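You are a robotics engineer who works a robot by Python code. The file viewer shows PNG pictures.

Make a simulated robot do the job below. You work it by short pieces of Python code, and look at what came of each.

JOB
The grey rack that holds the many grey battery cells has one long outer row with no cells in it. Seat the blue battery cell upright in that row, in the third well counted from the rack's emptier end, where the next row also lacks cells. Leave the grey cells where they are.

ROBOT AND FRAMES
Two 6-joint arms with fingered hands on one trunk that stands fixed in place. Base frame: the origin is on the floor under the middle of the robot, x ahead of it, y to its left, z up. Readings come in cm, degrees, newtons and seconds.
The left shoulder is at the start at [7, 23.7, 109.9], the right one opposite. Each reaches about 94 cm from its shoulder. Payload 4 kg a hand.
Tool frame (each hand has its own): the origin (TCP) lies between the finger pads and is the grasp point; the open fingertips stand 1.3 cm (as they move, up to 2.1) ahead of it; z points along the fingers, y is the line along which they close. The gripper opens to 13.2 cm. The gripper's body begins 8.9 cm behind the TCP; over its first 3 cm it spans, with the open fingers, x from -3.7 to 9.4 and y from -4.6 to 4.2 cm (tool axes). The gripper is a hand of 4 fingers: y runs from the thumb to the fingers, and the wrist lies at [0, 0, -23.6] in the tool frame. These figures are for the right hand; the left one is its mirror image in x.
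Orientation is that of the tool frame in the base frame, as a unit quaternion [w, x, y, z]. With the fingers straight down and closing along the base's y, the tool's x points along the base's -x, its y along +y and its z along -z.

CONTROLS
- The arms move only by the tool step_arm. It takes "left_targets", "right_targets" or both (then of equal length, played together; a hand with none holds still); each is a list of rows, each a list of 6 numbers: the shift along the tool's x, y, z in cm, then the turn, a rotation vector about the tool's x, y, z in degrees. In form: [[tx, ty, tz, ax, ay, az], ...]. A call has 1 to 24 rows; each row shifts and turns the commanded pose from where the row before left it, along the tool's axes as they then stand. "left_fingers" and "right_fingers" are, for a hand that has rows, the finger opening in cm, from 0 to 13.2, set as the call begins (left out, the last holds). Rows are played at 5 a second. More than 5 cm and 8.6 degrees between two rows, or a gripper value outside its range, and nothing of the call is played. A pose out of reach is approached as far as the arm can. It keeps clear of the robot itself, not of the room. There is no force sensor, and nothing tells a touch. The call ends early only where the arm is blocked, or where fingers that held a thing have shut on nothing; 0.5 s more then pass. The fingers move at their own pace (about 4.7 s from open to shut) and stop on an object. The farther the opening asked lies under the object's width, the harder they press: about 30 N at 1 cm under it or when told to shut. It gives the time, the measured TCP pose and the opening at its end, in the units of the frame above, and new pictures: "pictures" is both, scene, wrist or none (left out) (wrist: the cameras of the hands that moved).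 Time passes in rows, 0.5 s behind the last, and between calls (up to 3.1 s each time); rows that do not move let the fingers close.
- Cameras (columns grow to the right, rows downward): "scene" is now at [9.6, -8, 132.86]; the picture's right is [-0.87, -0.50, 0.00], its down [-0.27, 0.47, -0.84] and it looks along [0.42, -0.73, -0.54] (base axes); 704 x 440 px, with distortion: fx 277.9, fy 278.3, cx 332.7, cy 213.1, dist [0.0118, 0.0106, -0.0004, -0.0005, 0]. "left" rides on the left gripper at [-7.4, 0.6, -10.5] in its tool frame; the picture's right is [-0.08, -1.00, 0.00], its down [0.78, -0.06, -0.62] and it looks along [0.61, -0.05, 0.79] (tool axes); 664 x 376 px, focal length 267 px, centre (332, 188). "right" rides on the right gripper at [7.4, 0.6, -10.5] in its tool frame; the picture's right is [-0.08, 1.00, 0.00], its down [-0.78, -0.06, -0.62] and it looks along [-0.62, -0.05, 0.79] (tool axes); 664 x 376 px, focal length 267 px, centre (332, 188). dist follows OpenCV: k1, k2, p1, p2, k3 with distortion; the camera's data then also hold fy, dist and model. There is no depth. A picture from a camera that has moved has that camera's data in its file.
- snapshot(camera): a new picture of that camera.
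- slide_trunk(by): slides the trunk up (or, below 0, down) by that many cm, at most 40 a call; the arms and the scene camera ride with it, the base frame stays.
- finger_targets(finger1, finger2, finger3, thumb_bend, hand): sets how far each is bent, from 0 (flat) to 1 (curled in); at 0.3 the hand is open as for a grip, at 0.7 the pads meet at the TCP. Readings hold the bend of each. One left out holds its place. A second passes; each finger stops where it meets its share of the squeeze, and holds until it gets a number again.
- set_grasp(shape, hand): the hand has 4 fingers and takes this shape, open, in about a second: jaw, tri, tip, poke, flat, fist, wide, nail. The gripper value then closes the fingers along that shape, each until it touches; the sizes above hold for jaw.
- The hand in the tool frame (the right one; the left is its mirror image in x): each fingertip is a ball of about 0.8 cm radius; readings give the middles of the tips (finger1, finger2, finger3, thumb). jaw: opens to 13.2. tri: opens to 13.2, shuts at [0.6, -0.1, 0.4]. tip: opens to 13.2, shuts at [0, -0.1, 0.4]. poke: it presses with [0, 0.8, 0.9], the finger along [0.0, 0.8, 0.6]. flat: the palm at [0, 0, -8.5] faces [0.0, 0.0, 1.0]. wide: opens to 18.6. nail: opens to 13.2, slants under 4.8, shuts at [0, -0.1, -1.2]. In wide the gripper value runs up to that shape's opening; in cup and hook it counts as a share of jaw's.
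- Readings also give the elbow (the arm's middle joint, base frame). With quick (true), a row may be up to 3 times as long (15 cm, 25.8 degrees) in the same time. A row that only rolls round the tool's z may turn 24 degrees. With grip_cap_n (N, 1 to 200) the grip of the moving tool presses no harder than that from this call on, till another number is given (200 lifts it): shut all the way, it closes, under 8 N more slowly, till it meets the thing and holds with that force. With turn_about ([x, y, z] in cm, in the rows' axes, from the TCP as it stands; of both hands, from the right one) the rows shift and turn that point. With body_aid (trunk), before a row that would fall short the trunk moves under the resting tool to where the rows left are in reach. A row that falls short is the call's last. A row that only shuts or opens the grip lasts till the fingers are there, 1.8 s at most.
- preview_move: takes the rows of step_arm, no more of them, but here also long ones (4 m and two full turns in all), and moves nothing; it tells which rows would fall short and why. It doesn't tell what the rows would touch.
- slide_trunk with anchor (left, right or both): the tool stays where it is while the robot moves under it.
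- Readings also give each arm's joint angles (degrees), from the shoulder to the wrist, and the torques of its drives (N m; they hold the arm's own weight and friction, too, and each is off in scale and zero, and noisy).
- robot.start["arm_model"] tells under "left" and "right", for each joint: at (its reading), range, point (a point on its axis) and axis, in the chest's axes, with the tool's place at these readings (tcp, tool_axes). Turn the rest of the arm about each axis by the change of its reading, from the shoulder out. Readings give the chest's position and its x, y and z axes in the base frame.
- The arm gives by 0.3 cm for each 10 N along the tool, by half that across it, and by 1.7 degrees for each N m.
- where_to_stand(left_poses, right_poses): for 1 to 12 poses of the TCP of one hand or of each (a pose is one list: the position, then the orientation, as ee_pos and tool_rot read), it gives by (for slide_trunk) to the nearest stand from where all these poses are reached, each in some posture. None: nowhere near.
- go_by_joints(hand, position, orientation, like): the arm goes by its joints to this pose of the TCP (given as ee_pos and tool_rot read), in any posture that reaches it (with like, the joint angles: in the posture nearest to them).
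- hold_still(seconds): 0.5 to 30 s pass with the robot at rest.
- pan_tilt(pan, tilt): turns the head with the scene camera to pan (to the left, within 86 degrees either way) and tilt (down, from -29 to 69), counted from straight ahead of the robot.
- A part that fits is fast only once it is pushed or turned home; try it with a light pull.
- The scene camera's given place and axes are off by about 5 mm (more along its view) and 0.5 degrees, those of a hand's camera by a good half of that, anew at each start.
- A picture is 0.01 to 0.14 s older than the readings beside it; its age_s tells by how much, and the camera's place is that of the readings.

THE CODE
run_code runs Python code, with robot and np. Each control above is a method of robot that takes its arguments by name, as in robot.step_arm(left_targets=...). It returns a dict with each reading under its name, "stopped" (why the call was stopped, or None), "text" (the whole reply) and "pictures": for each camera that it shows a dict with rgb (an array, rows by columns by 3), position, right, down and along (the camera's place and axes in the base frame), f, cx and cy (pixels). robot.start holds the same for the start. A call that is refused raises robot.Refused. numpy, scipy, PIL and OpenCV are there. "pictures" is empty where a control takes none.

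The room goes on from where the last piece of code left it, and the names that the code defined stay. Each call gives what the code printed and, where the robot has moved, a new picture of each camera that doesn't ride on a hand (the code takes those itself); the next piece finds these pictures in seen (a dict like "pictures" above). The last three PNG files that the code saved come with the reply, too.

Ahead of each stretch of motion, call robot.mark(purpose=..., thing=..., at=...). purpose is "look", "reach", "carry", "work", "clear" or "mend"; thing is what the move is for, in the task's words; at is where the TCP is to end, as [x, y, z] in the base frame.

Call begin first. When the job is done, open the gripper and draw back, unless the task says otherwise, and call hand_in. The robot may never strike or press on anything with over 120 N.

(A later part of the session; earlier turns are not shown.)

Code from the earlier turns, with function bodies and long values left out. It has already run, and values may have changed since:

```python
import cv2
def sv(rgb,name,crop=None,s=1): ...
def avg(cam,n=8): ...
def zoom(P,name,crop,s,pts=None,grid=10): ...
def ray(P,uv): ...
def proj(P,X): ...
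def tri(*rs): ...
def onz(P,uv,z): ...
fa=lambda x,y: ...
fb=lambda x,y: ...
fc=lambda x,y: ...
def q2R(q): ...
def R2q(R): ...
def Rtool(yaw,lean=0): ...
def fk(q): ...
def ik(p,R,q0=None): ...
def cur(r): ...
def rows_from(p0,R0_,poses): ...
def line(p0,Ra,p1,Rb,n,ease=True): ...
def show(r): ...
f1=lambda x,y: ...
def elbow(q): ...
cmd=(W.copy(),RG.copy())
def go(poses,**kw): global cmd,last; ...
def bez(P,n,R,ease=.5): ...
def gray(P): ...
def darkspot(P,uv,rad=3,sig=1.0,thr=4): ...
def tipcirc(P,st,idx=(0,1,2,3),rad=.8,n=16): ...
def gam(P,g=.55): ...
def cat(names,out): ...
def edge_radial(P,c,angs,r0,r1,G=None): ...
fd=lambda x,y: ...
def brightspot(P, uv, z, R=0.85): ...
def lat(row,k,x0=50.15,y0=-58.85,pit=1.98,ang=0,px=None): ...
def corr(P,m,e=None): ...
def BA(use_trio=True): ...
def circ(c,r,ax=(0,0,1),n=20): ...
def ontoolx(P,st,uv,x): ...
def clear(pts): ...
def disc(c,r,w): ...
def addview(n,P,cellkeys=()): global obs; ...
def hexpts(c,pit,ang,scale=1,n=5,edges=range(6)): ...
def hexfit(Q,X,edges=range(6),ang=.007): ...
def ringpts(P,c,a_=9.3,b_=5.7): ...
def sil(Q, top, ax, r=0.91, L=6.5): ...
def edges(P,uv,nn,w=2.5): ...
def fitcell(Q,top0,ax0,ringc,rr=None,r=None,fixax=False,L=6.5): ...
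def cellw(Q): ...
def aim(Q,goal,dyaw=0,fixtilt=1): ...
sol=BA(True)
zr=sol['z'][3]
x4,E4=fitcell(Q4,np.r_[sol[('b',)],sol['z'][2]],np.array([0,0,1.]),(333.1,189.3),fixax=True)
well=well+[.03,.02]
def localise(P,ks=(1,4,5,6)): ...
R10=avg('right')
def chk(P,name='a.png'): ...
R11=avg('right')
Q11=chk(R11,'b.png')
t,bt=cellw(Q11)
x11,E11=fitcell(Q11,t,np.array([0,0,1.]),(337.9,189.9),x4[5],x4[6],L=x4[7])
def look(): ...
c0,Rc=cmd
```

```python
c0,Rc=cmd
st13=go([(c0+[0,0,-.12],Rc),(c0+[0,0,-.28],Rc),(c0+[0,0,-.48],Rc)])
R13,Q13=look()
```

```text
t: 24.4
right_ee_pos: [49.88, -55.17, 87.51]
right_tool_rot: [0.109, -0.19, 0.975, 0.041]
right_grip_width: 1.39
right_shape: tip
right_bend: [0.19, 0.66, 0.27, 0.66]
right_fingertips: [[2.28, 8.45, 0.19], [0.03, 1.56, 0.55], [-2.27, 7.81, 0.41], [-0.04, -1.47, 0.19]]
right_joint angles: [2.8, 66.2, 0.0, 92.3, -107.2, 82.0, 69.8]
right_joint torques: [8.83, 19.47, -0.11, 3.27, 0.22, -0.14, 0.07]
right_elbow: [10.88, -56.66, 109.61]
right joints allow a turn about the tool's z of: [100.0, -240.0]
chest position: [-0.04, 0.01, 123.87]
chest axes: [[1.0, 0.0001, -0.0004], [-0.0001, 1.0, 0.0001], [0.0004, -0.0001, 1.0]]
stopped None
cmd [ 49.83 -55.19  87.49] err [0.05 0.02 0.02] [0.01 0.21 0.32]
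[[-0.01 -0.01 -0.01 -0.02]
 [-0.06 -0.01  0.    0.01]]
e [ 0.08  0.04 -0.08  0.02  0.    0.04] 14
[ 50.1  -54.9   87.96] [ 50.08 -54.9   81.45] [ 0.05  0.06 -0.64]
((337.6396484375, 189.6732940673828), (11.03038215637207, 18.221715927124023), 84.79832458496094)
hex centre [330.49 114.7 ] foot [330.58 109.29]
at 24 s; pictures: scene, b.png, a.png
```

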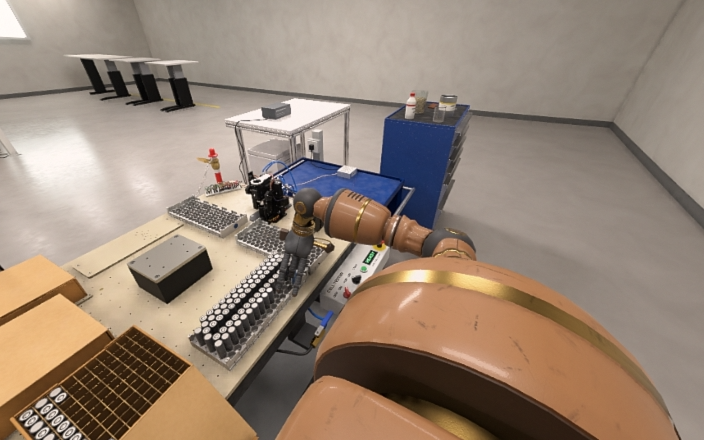

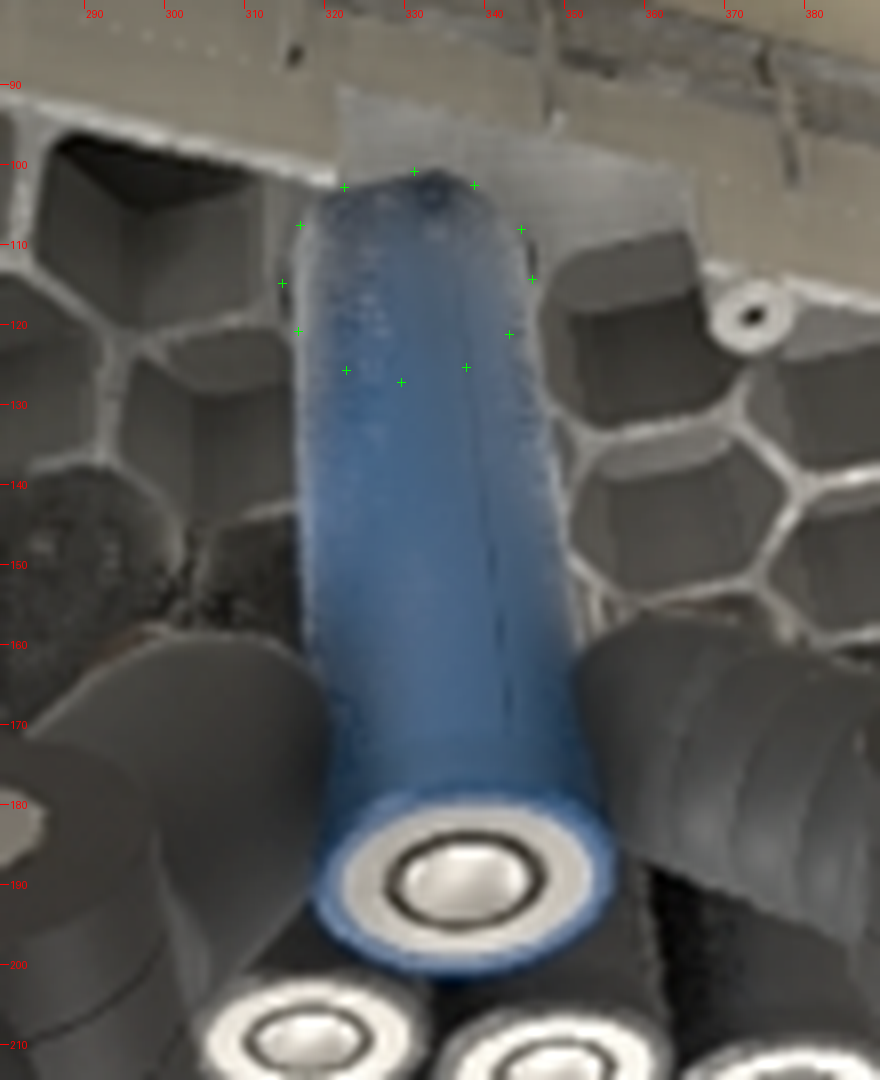

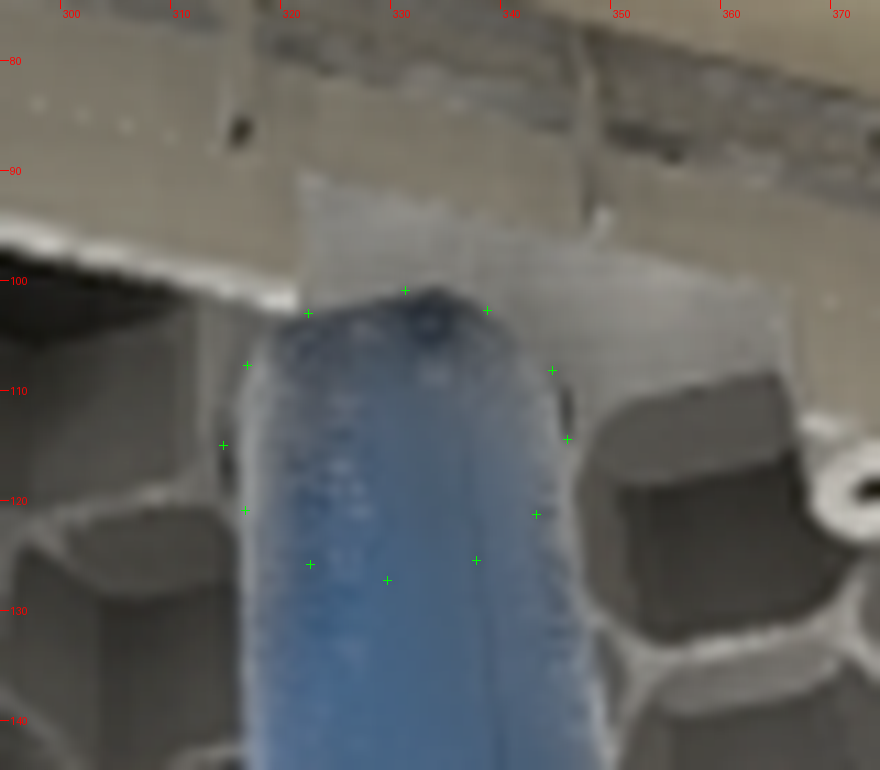

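```python
c0,Rc=cmd
st14=go([(c0+[0,0,-z],Rc) for z in (.2,.45,.7,.95,1.15,1.3)])
R14,Q14=look()
sv(R14['rgb'],'a.png',None,2)
```

```text
t: 25.6
right_ee_pos: [49.85, -55.28, 86.31]
right_tool_rot: [0.11, -0.19, 0.975, 0.04]
right_grip_width: 1.39
right_shape: tip
right_bend: [0.19, 0.66, 0.27, 0.66]
right_fingertips: [[2.28, 8.45, 0.19], [0.03, 1.56, 0.55], [-2.27, 7.81, 0.41], [-0.04, -1.47, 0.19]]
right_joint angles: [2.7, 64.6, 0.0, 91.5, -108.6, 81.6, 69.0]
right_joint torques: [8.05, 17.79, 0.08, 2.53, 0.07, 0.06, -0.09]
right_elbow: [10.88, -55.93, 108.66]
right joints allow a turn about the tool's z of: [100.0, -240.0]
chest position: [-0.06, 0.02, 123.88]
chest axes: [[1.0, 0.0001, -0.0002], [-0.0001, 1.0, 0.0], [0.0002, 0.0, 1.0]]
stopped None
cmd [ 49.83 -55.19  86.19] err [ 0.02 -0.09  0.12] [-0.08  0.07  0.3 ]
[[0.11 0.09 0.09 0.08]
 [0.06 0.06 0.08 0.07]]
e [-0.03 -0.05 -0.03 -0.01  0.11  0.04] 14
[ 50.1  -54.92  86.82] [ 50.08 -54.93  80.31] [ 0.05  0.03 -1.78]
((337.7083435058594, 190.07662963867188), (11.145779609680176, 18.15930938720703), 85.15122985839844)
hex centre [331.93 126.42] foot [330.58 109.29]
at 26 s; pictures: scene, b.png, a.png
```

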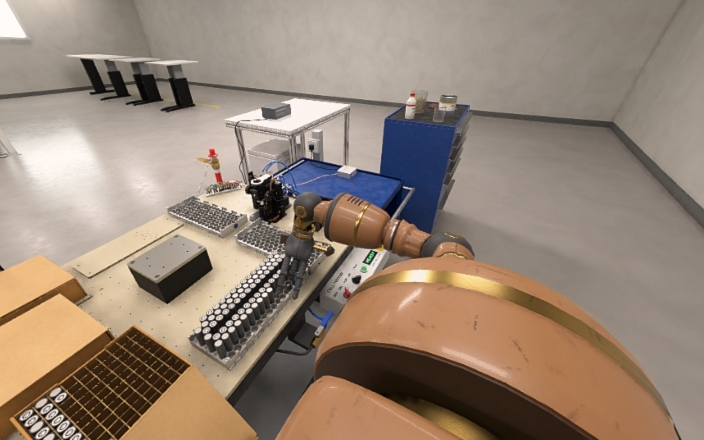

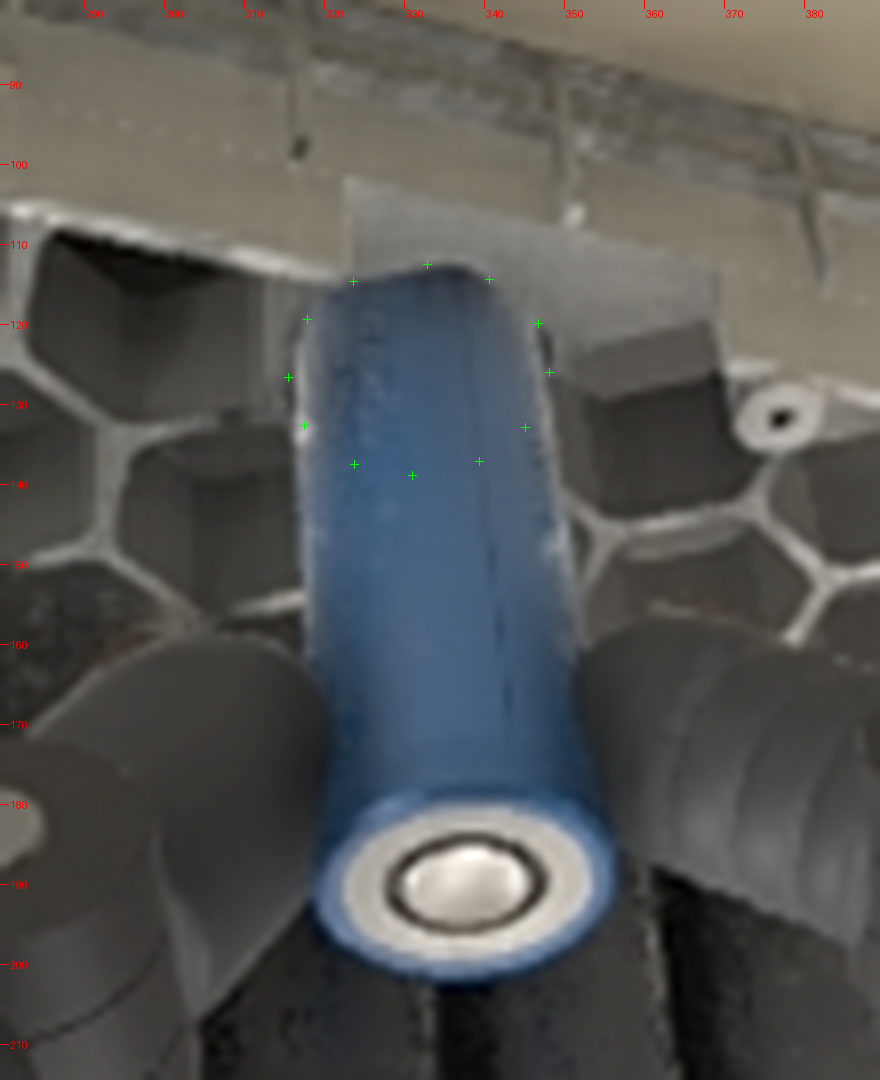

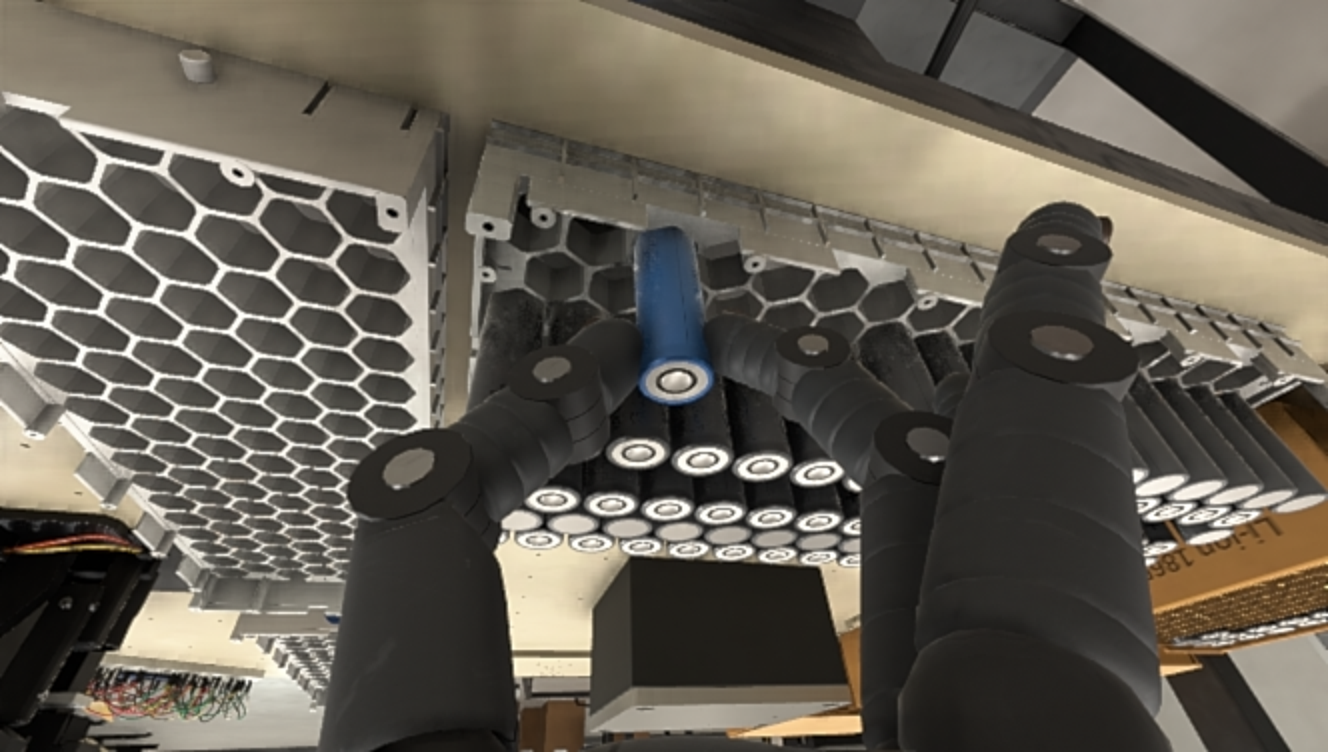

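```python
c0,Rc=cmd
E=c0+[-1.0,1.5,12]
ps=bez([c0,c0+[0,0,6],E],8,Rc)
print(robot.preview_move(right_targets=rows_from(c0,Rc,ps))['text'])
robot.mark(purpose='clear',thing='blue battery cell',at=[float(x) for x in E])
st15=go([(c0,Rc),(c0+[0,0,.05],Rc),(c0+[0,0,.15],Rc)],right_fingers=3.2)
assert st15['right_grip_width']>2.7
st16=go(bez([cmd[0],c0+[0,0,6],E],8,Rc))
R16=avg('right');S16=avg('scene')
sv(R16['rgb'],'a.png',None,2)
Q16=corr(R16,sol['mR'])
zoom(gam(R16,.8),'b.png',(255,5,415,150),7,list(proj(Q16,circ(np.r_[well,sol['z'][1]],.91,n=10)))+[proj(Q16,np.r_[sol[('c',3,k)],sol['z'][1]])[0] for k in range(1,8)])
zoom(gam(S16,.8),'c.png',(185,225,335,375),6)
```

```text
every row is in reach
right fingertips at the last pose, as now bent (base frame): [[43.6, -46.7, 97.7], [48.3, -52.3, 97.7], [48.0, -45.6, 98.6], [49.4, -55.1, 97.8]]
t: 27.5
right_ee_pos: [49.74, -55.33, 86.28]
right_tool_rot: [0.11, -0.19, 0.975, 0.04]
right_grip_width: 3.12
right_shape: tip
right_bend: [0.01, 0.6, 0.03, 0.61]
right_fingertips: [[2.36, 10.23, -1.21], [-0.06, 2.41, 0.47], [-2.28, 9.9, -0.96], [0.03, -2.47, 0.4]]
right_joint angles: [2.6, 64.7, 0.0, 91.5, -108.6, 81.6, 69.0]
right_joint torques: [9.0, 19.05, 0.07, 3.22, 0.17, -0.06, 0.05]
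right_elbow: [10.88, -55.93, 108.66]
right joints allow a turn about the tool's z of: [100.0, -240.0]
chest position: [-0.05, 0.01, 123.88]
chest axes: [[1.0, 0.0001, -0.0003], [-0.0001, 1.0, 0.0001], [0.0003, -0.0001, 1.0]]
stopped None
cmd [ 49.83 -55.19  86.34] err [-0.09 -0.14 -0.06] [-0.08  0.07  0.3 ]
t: 29.5
right_ee_pos: [49.0, -53.66, 97.75]
right_tool_rot: [0.109, -0.19, 0.975, 0.039]
right_grip_width: 3.16
right_shape: tip
right_bend: [0.01, 0.6, 0.02, 0.61]
right_fingertips: [[2.35, 10.29, -1.19], [-0.06, 2.41, 0.47], [-2.28, 9.9, -0.96], [-0.02, -2.57, 0.41]]
right_joint angles: [-5.7, 91.7, 0.0, 100.2, -84.5, 71.6, 77.2]
right_joint torques: [9.18, 19.14, -0.01, -0.3, 0.2, -0.03, -0.06]
right_elbow: [10.05, -59.27, 124.35]
right hand out of reach, approached as far as the arm can: row 8 (row 8: the arm can't take that pose from this posture; short by 0.4 cm and 0.0 degrees)
right joints allow a turn about the tool's z of: [90.0, -250.0]
chest position: [0.04, 0.04, 123.45]
chest axes: [[1.0, 0.0, -0.0002], [0.0, 1.0, -0.0005], [0.0002, 0.0005, 1.0]]
stopped None
cmd [ 48.83 -53.69  98.19] err [ 0.17  0.03 -0.44] [-0.21  0.16  0.29]
at 30 s; pictures: scene, a.png, b.png, c.png
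```

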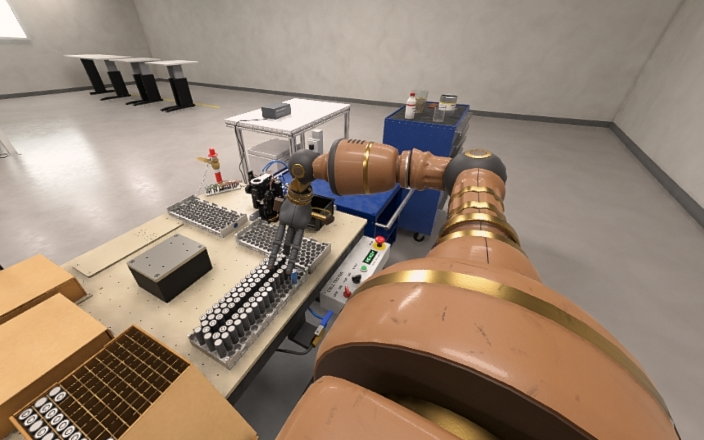

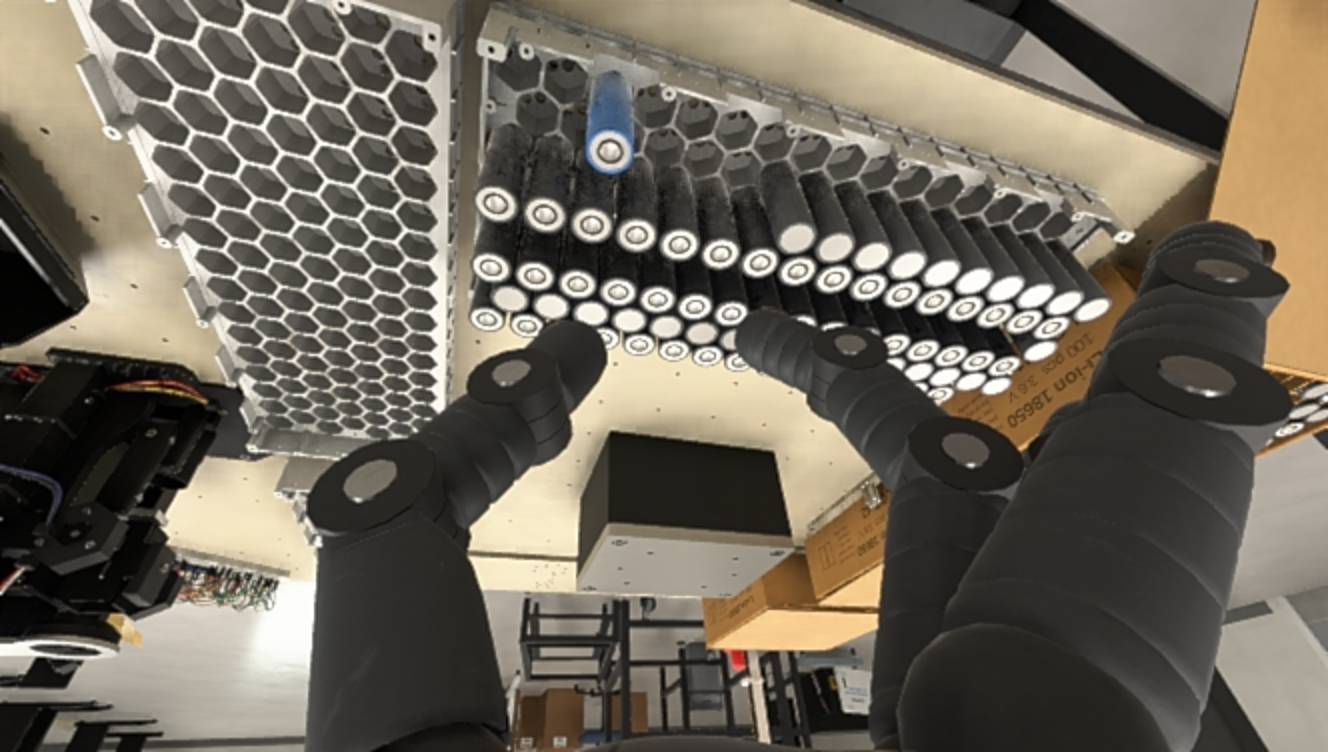

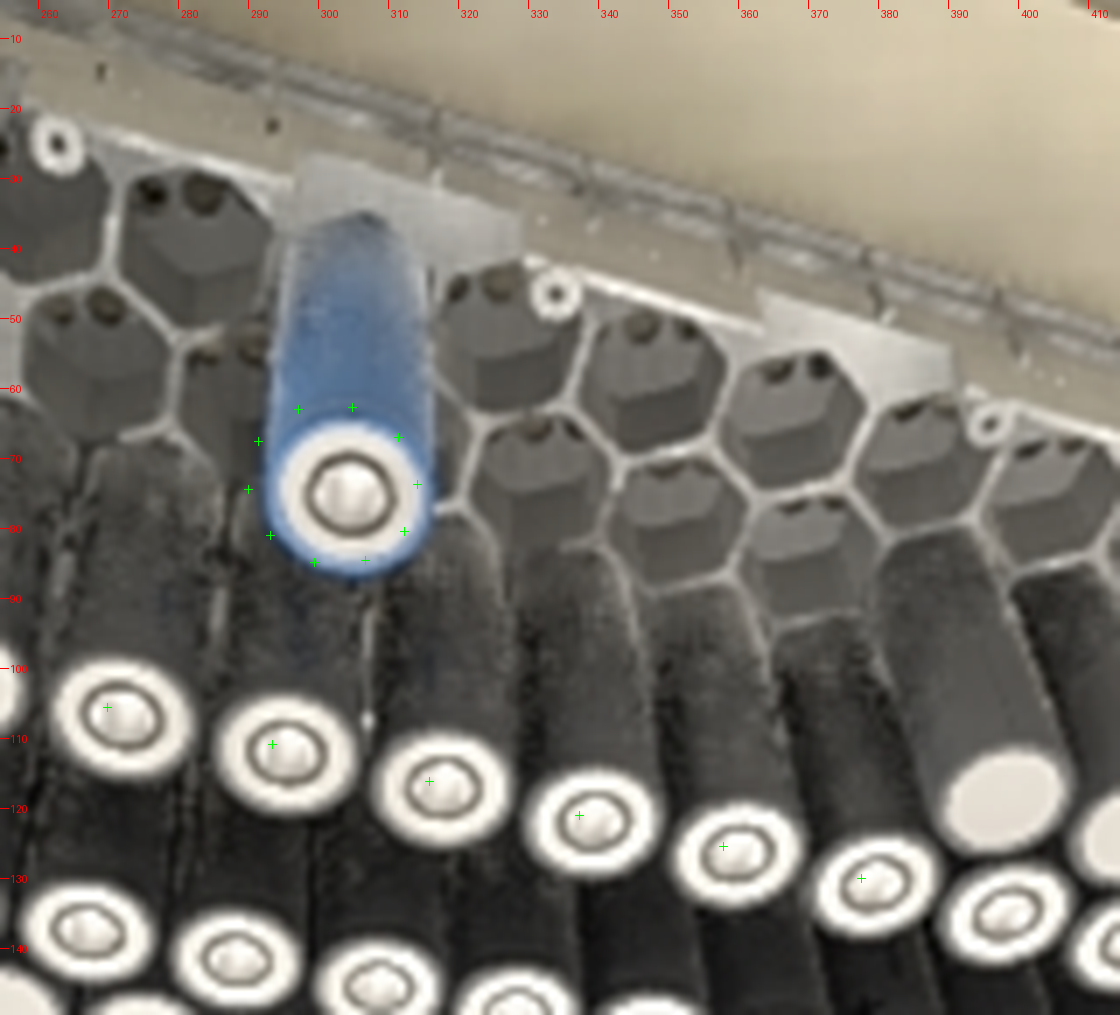

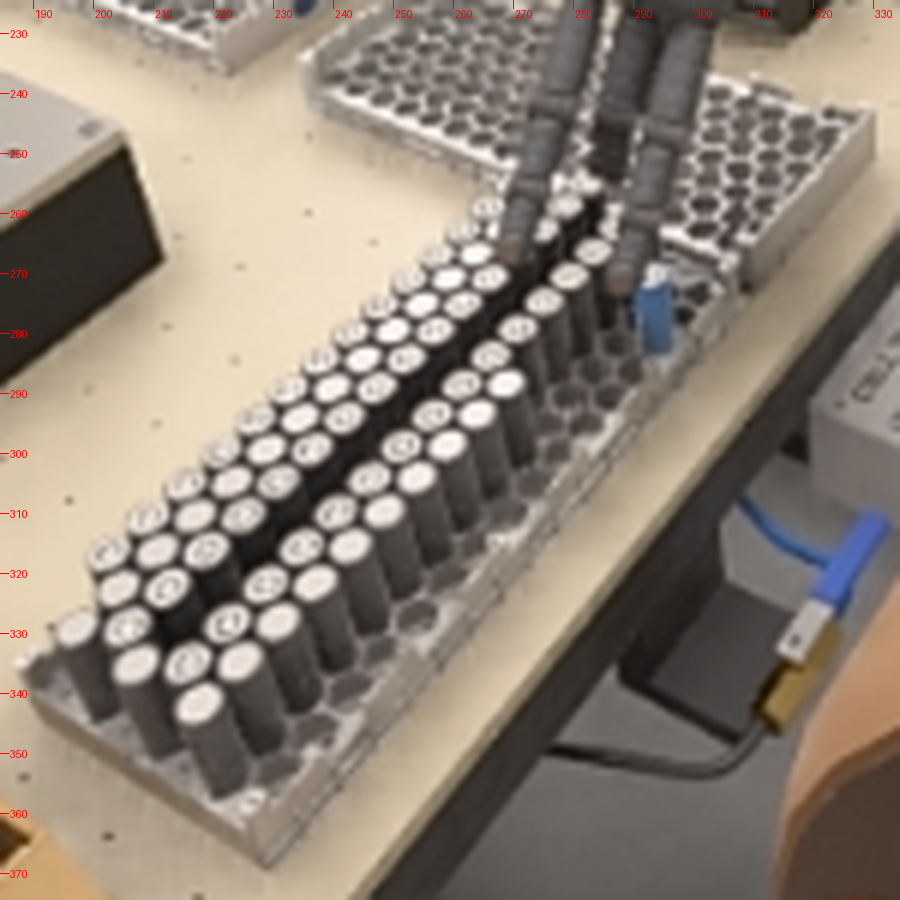

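Request:
hand_in()

```text
Handed in.
```

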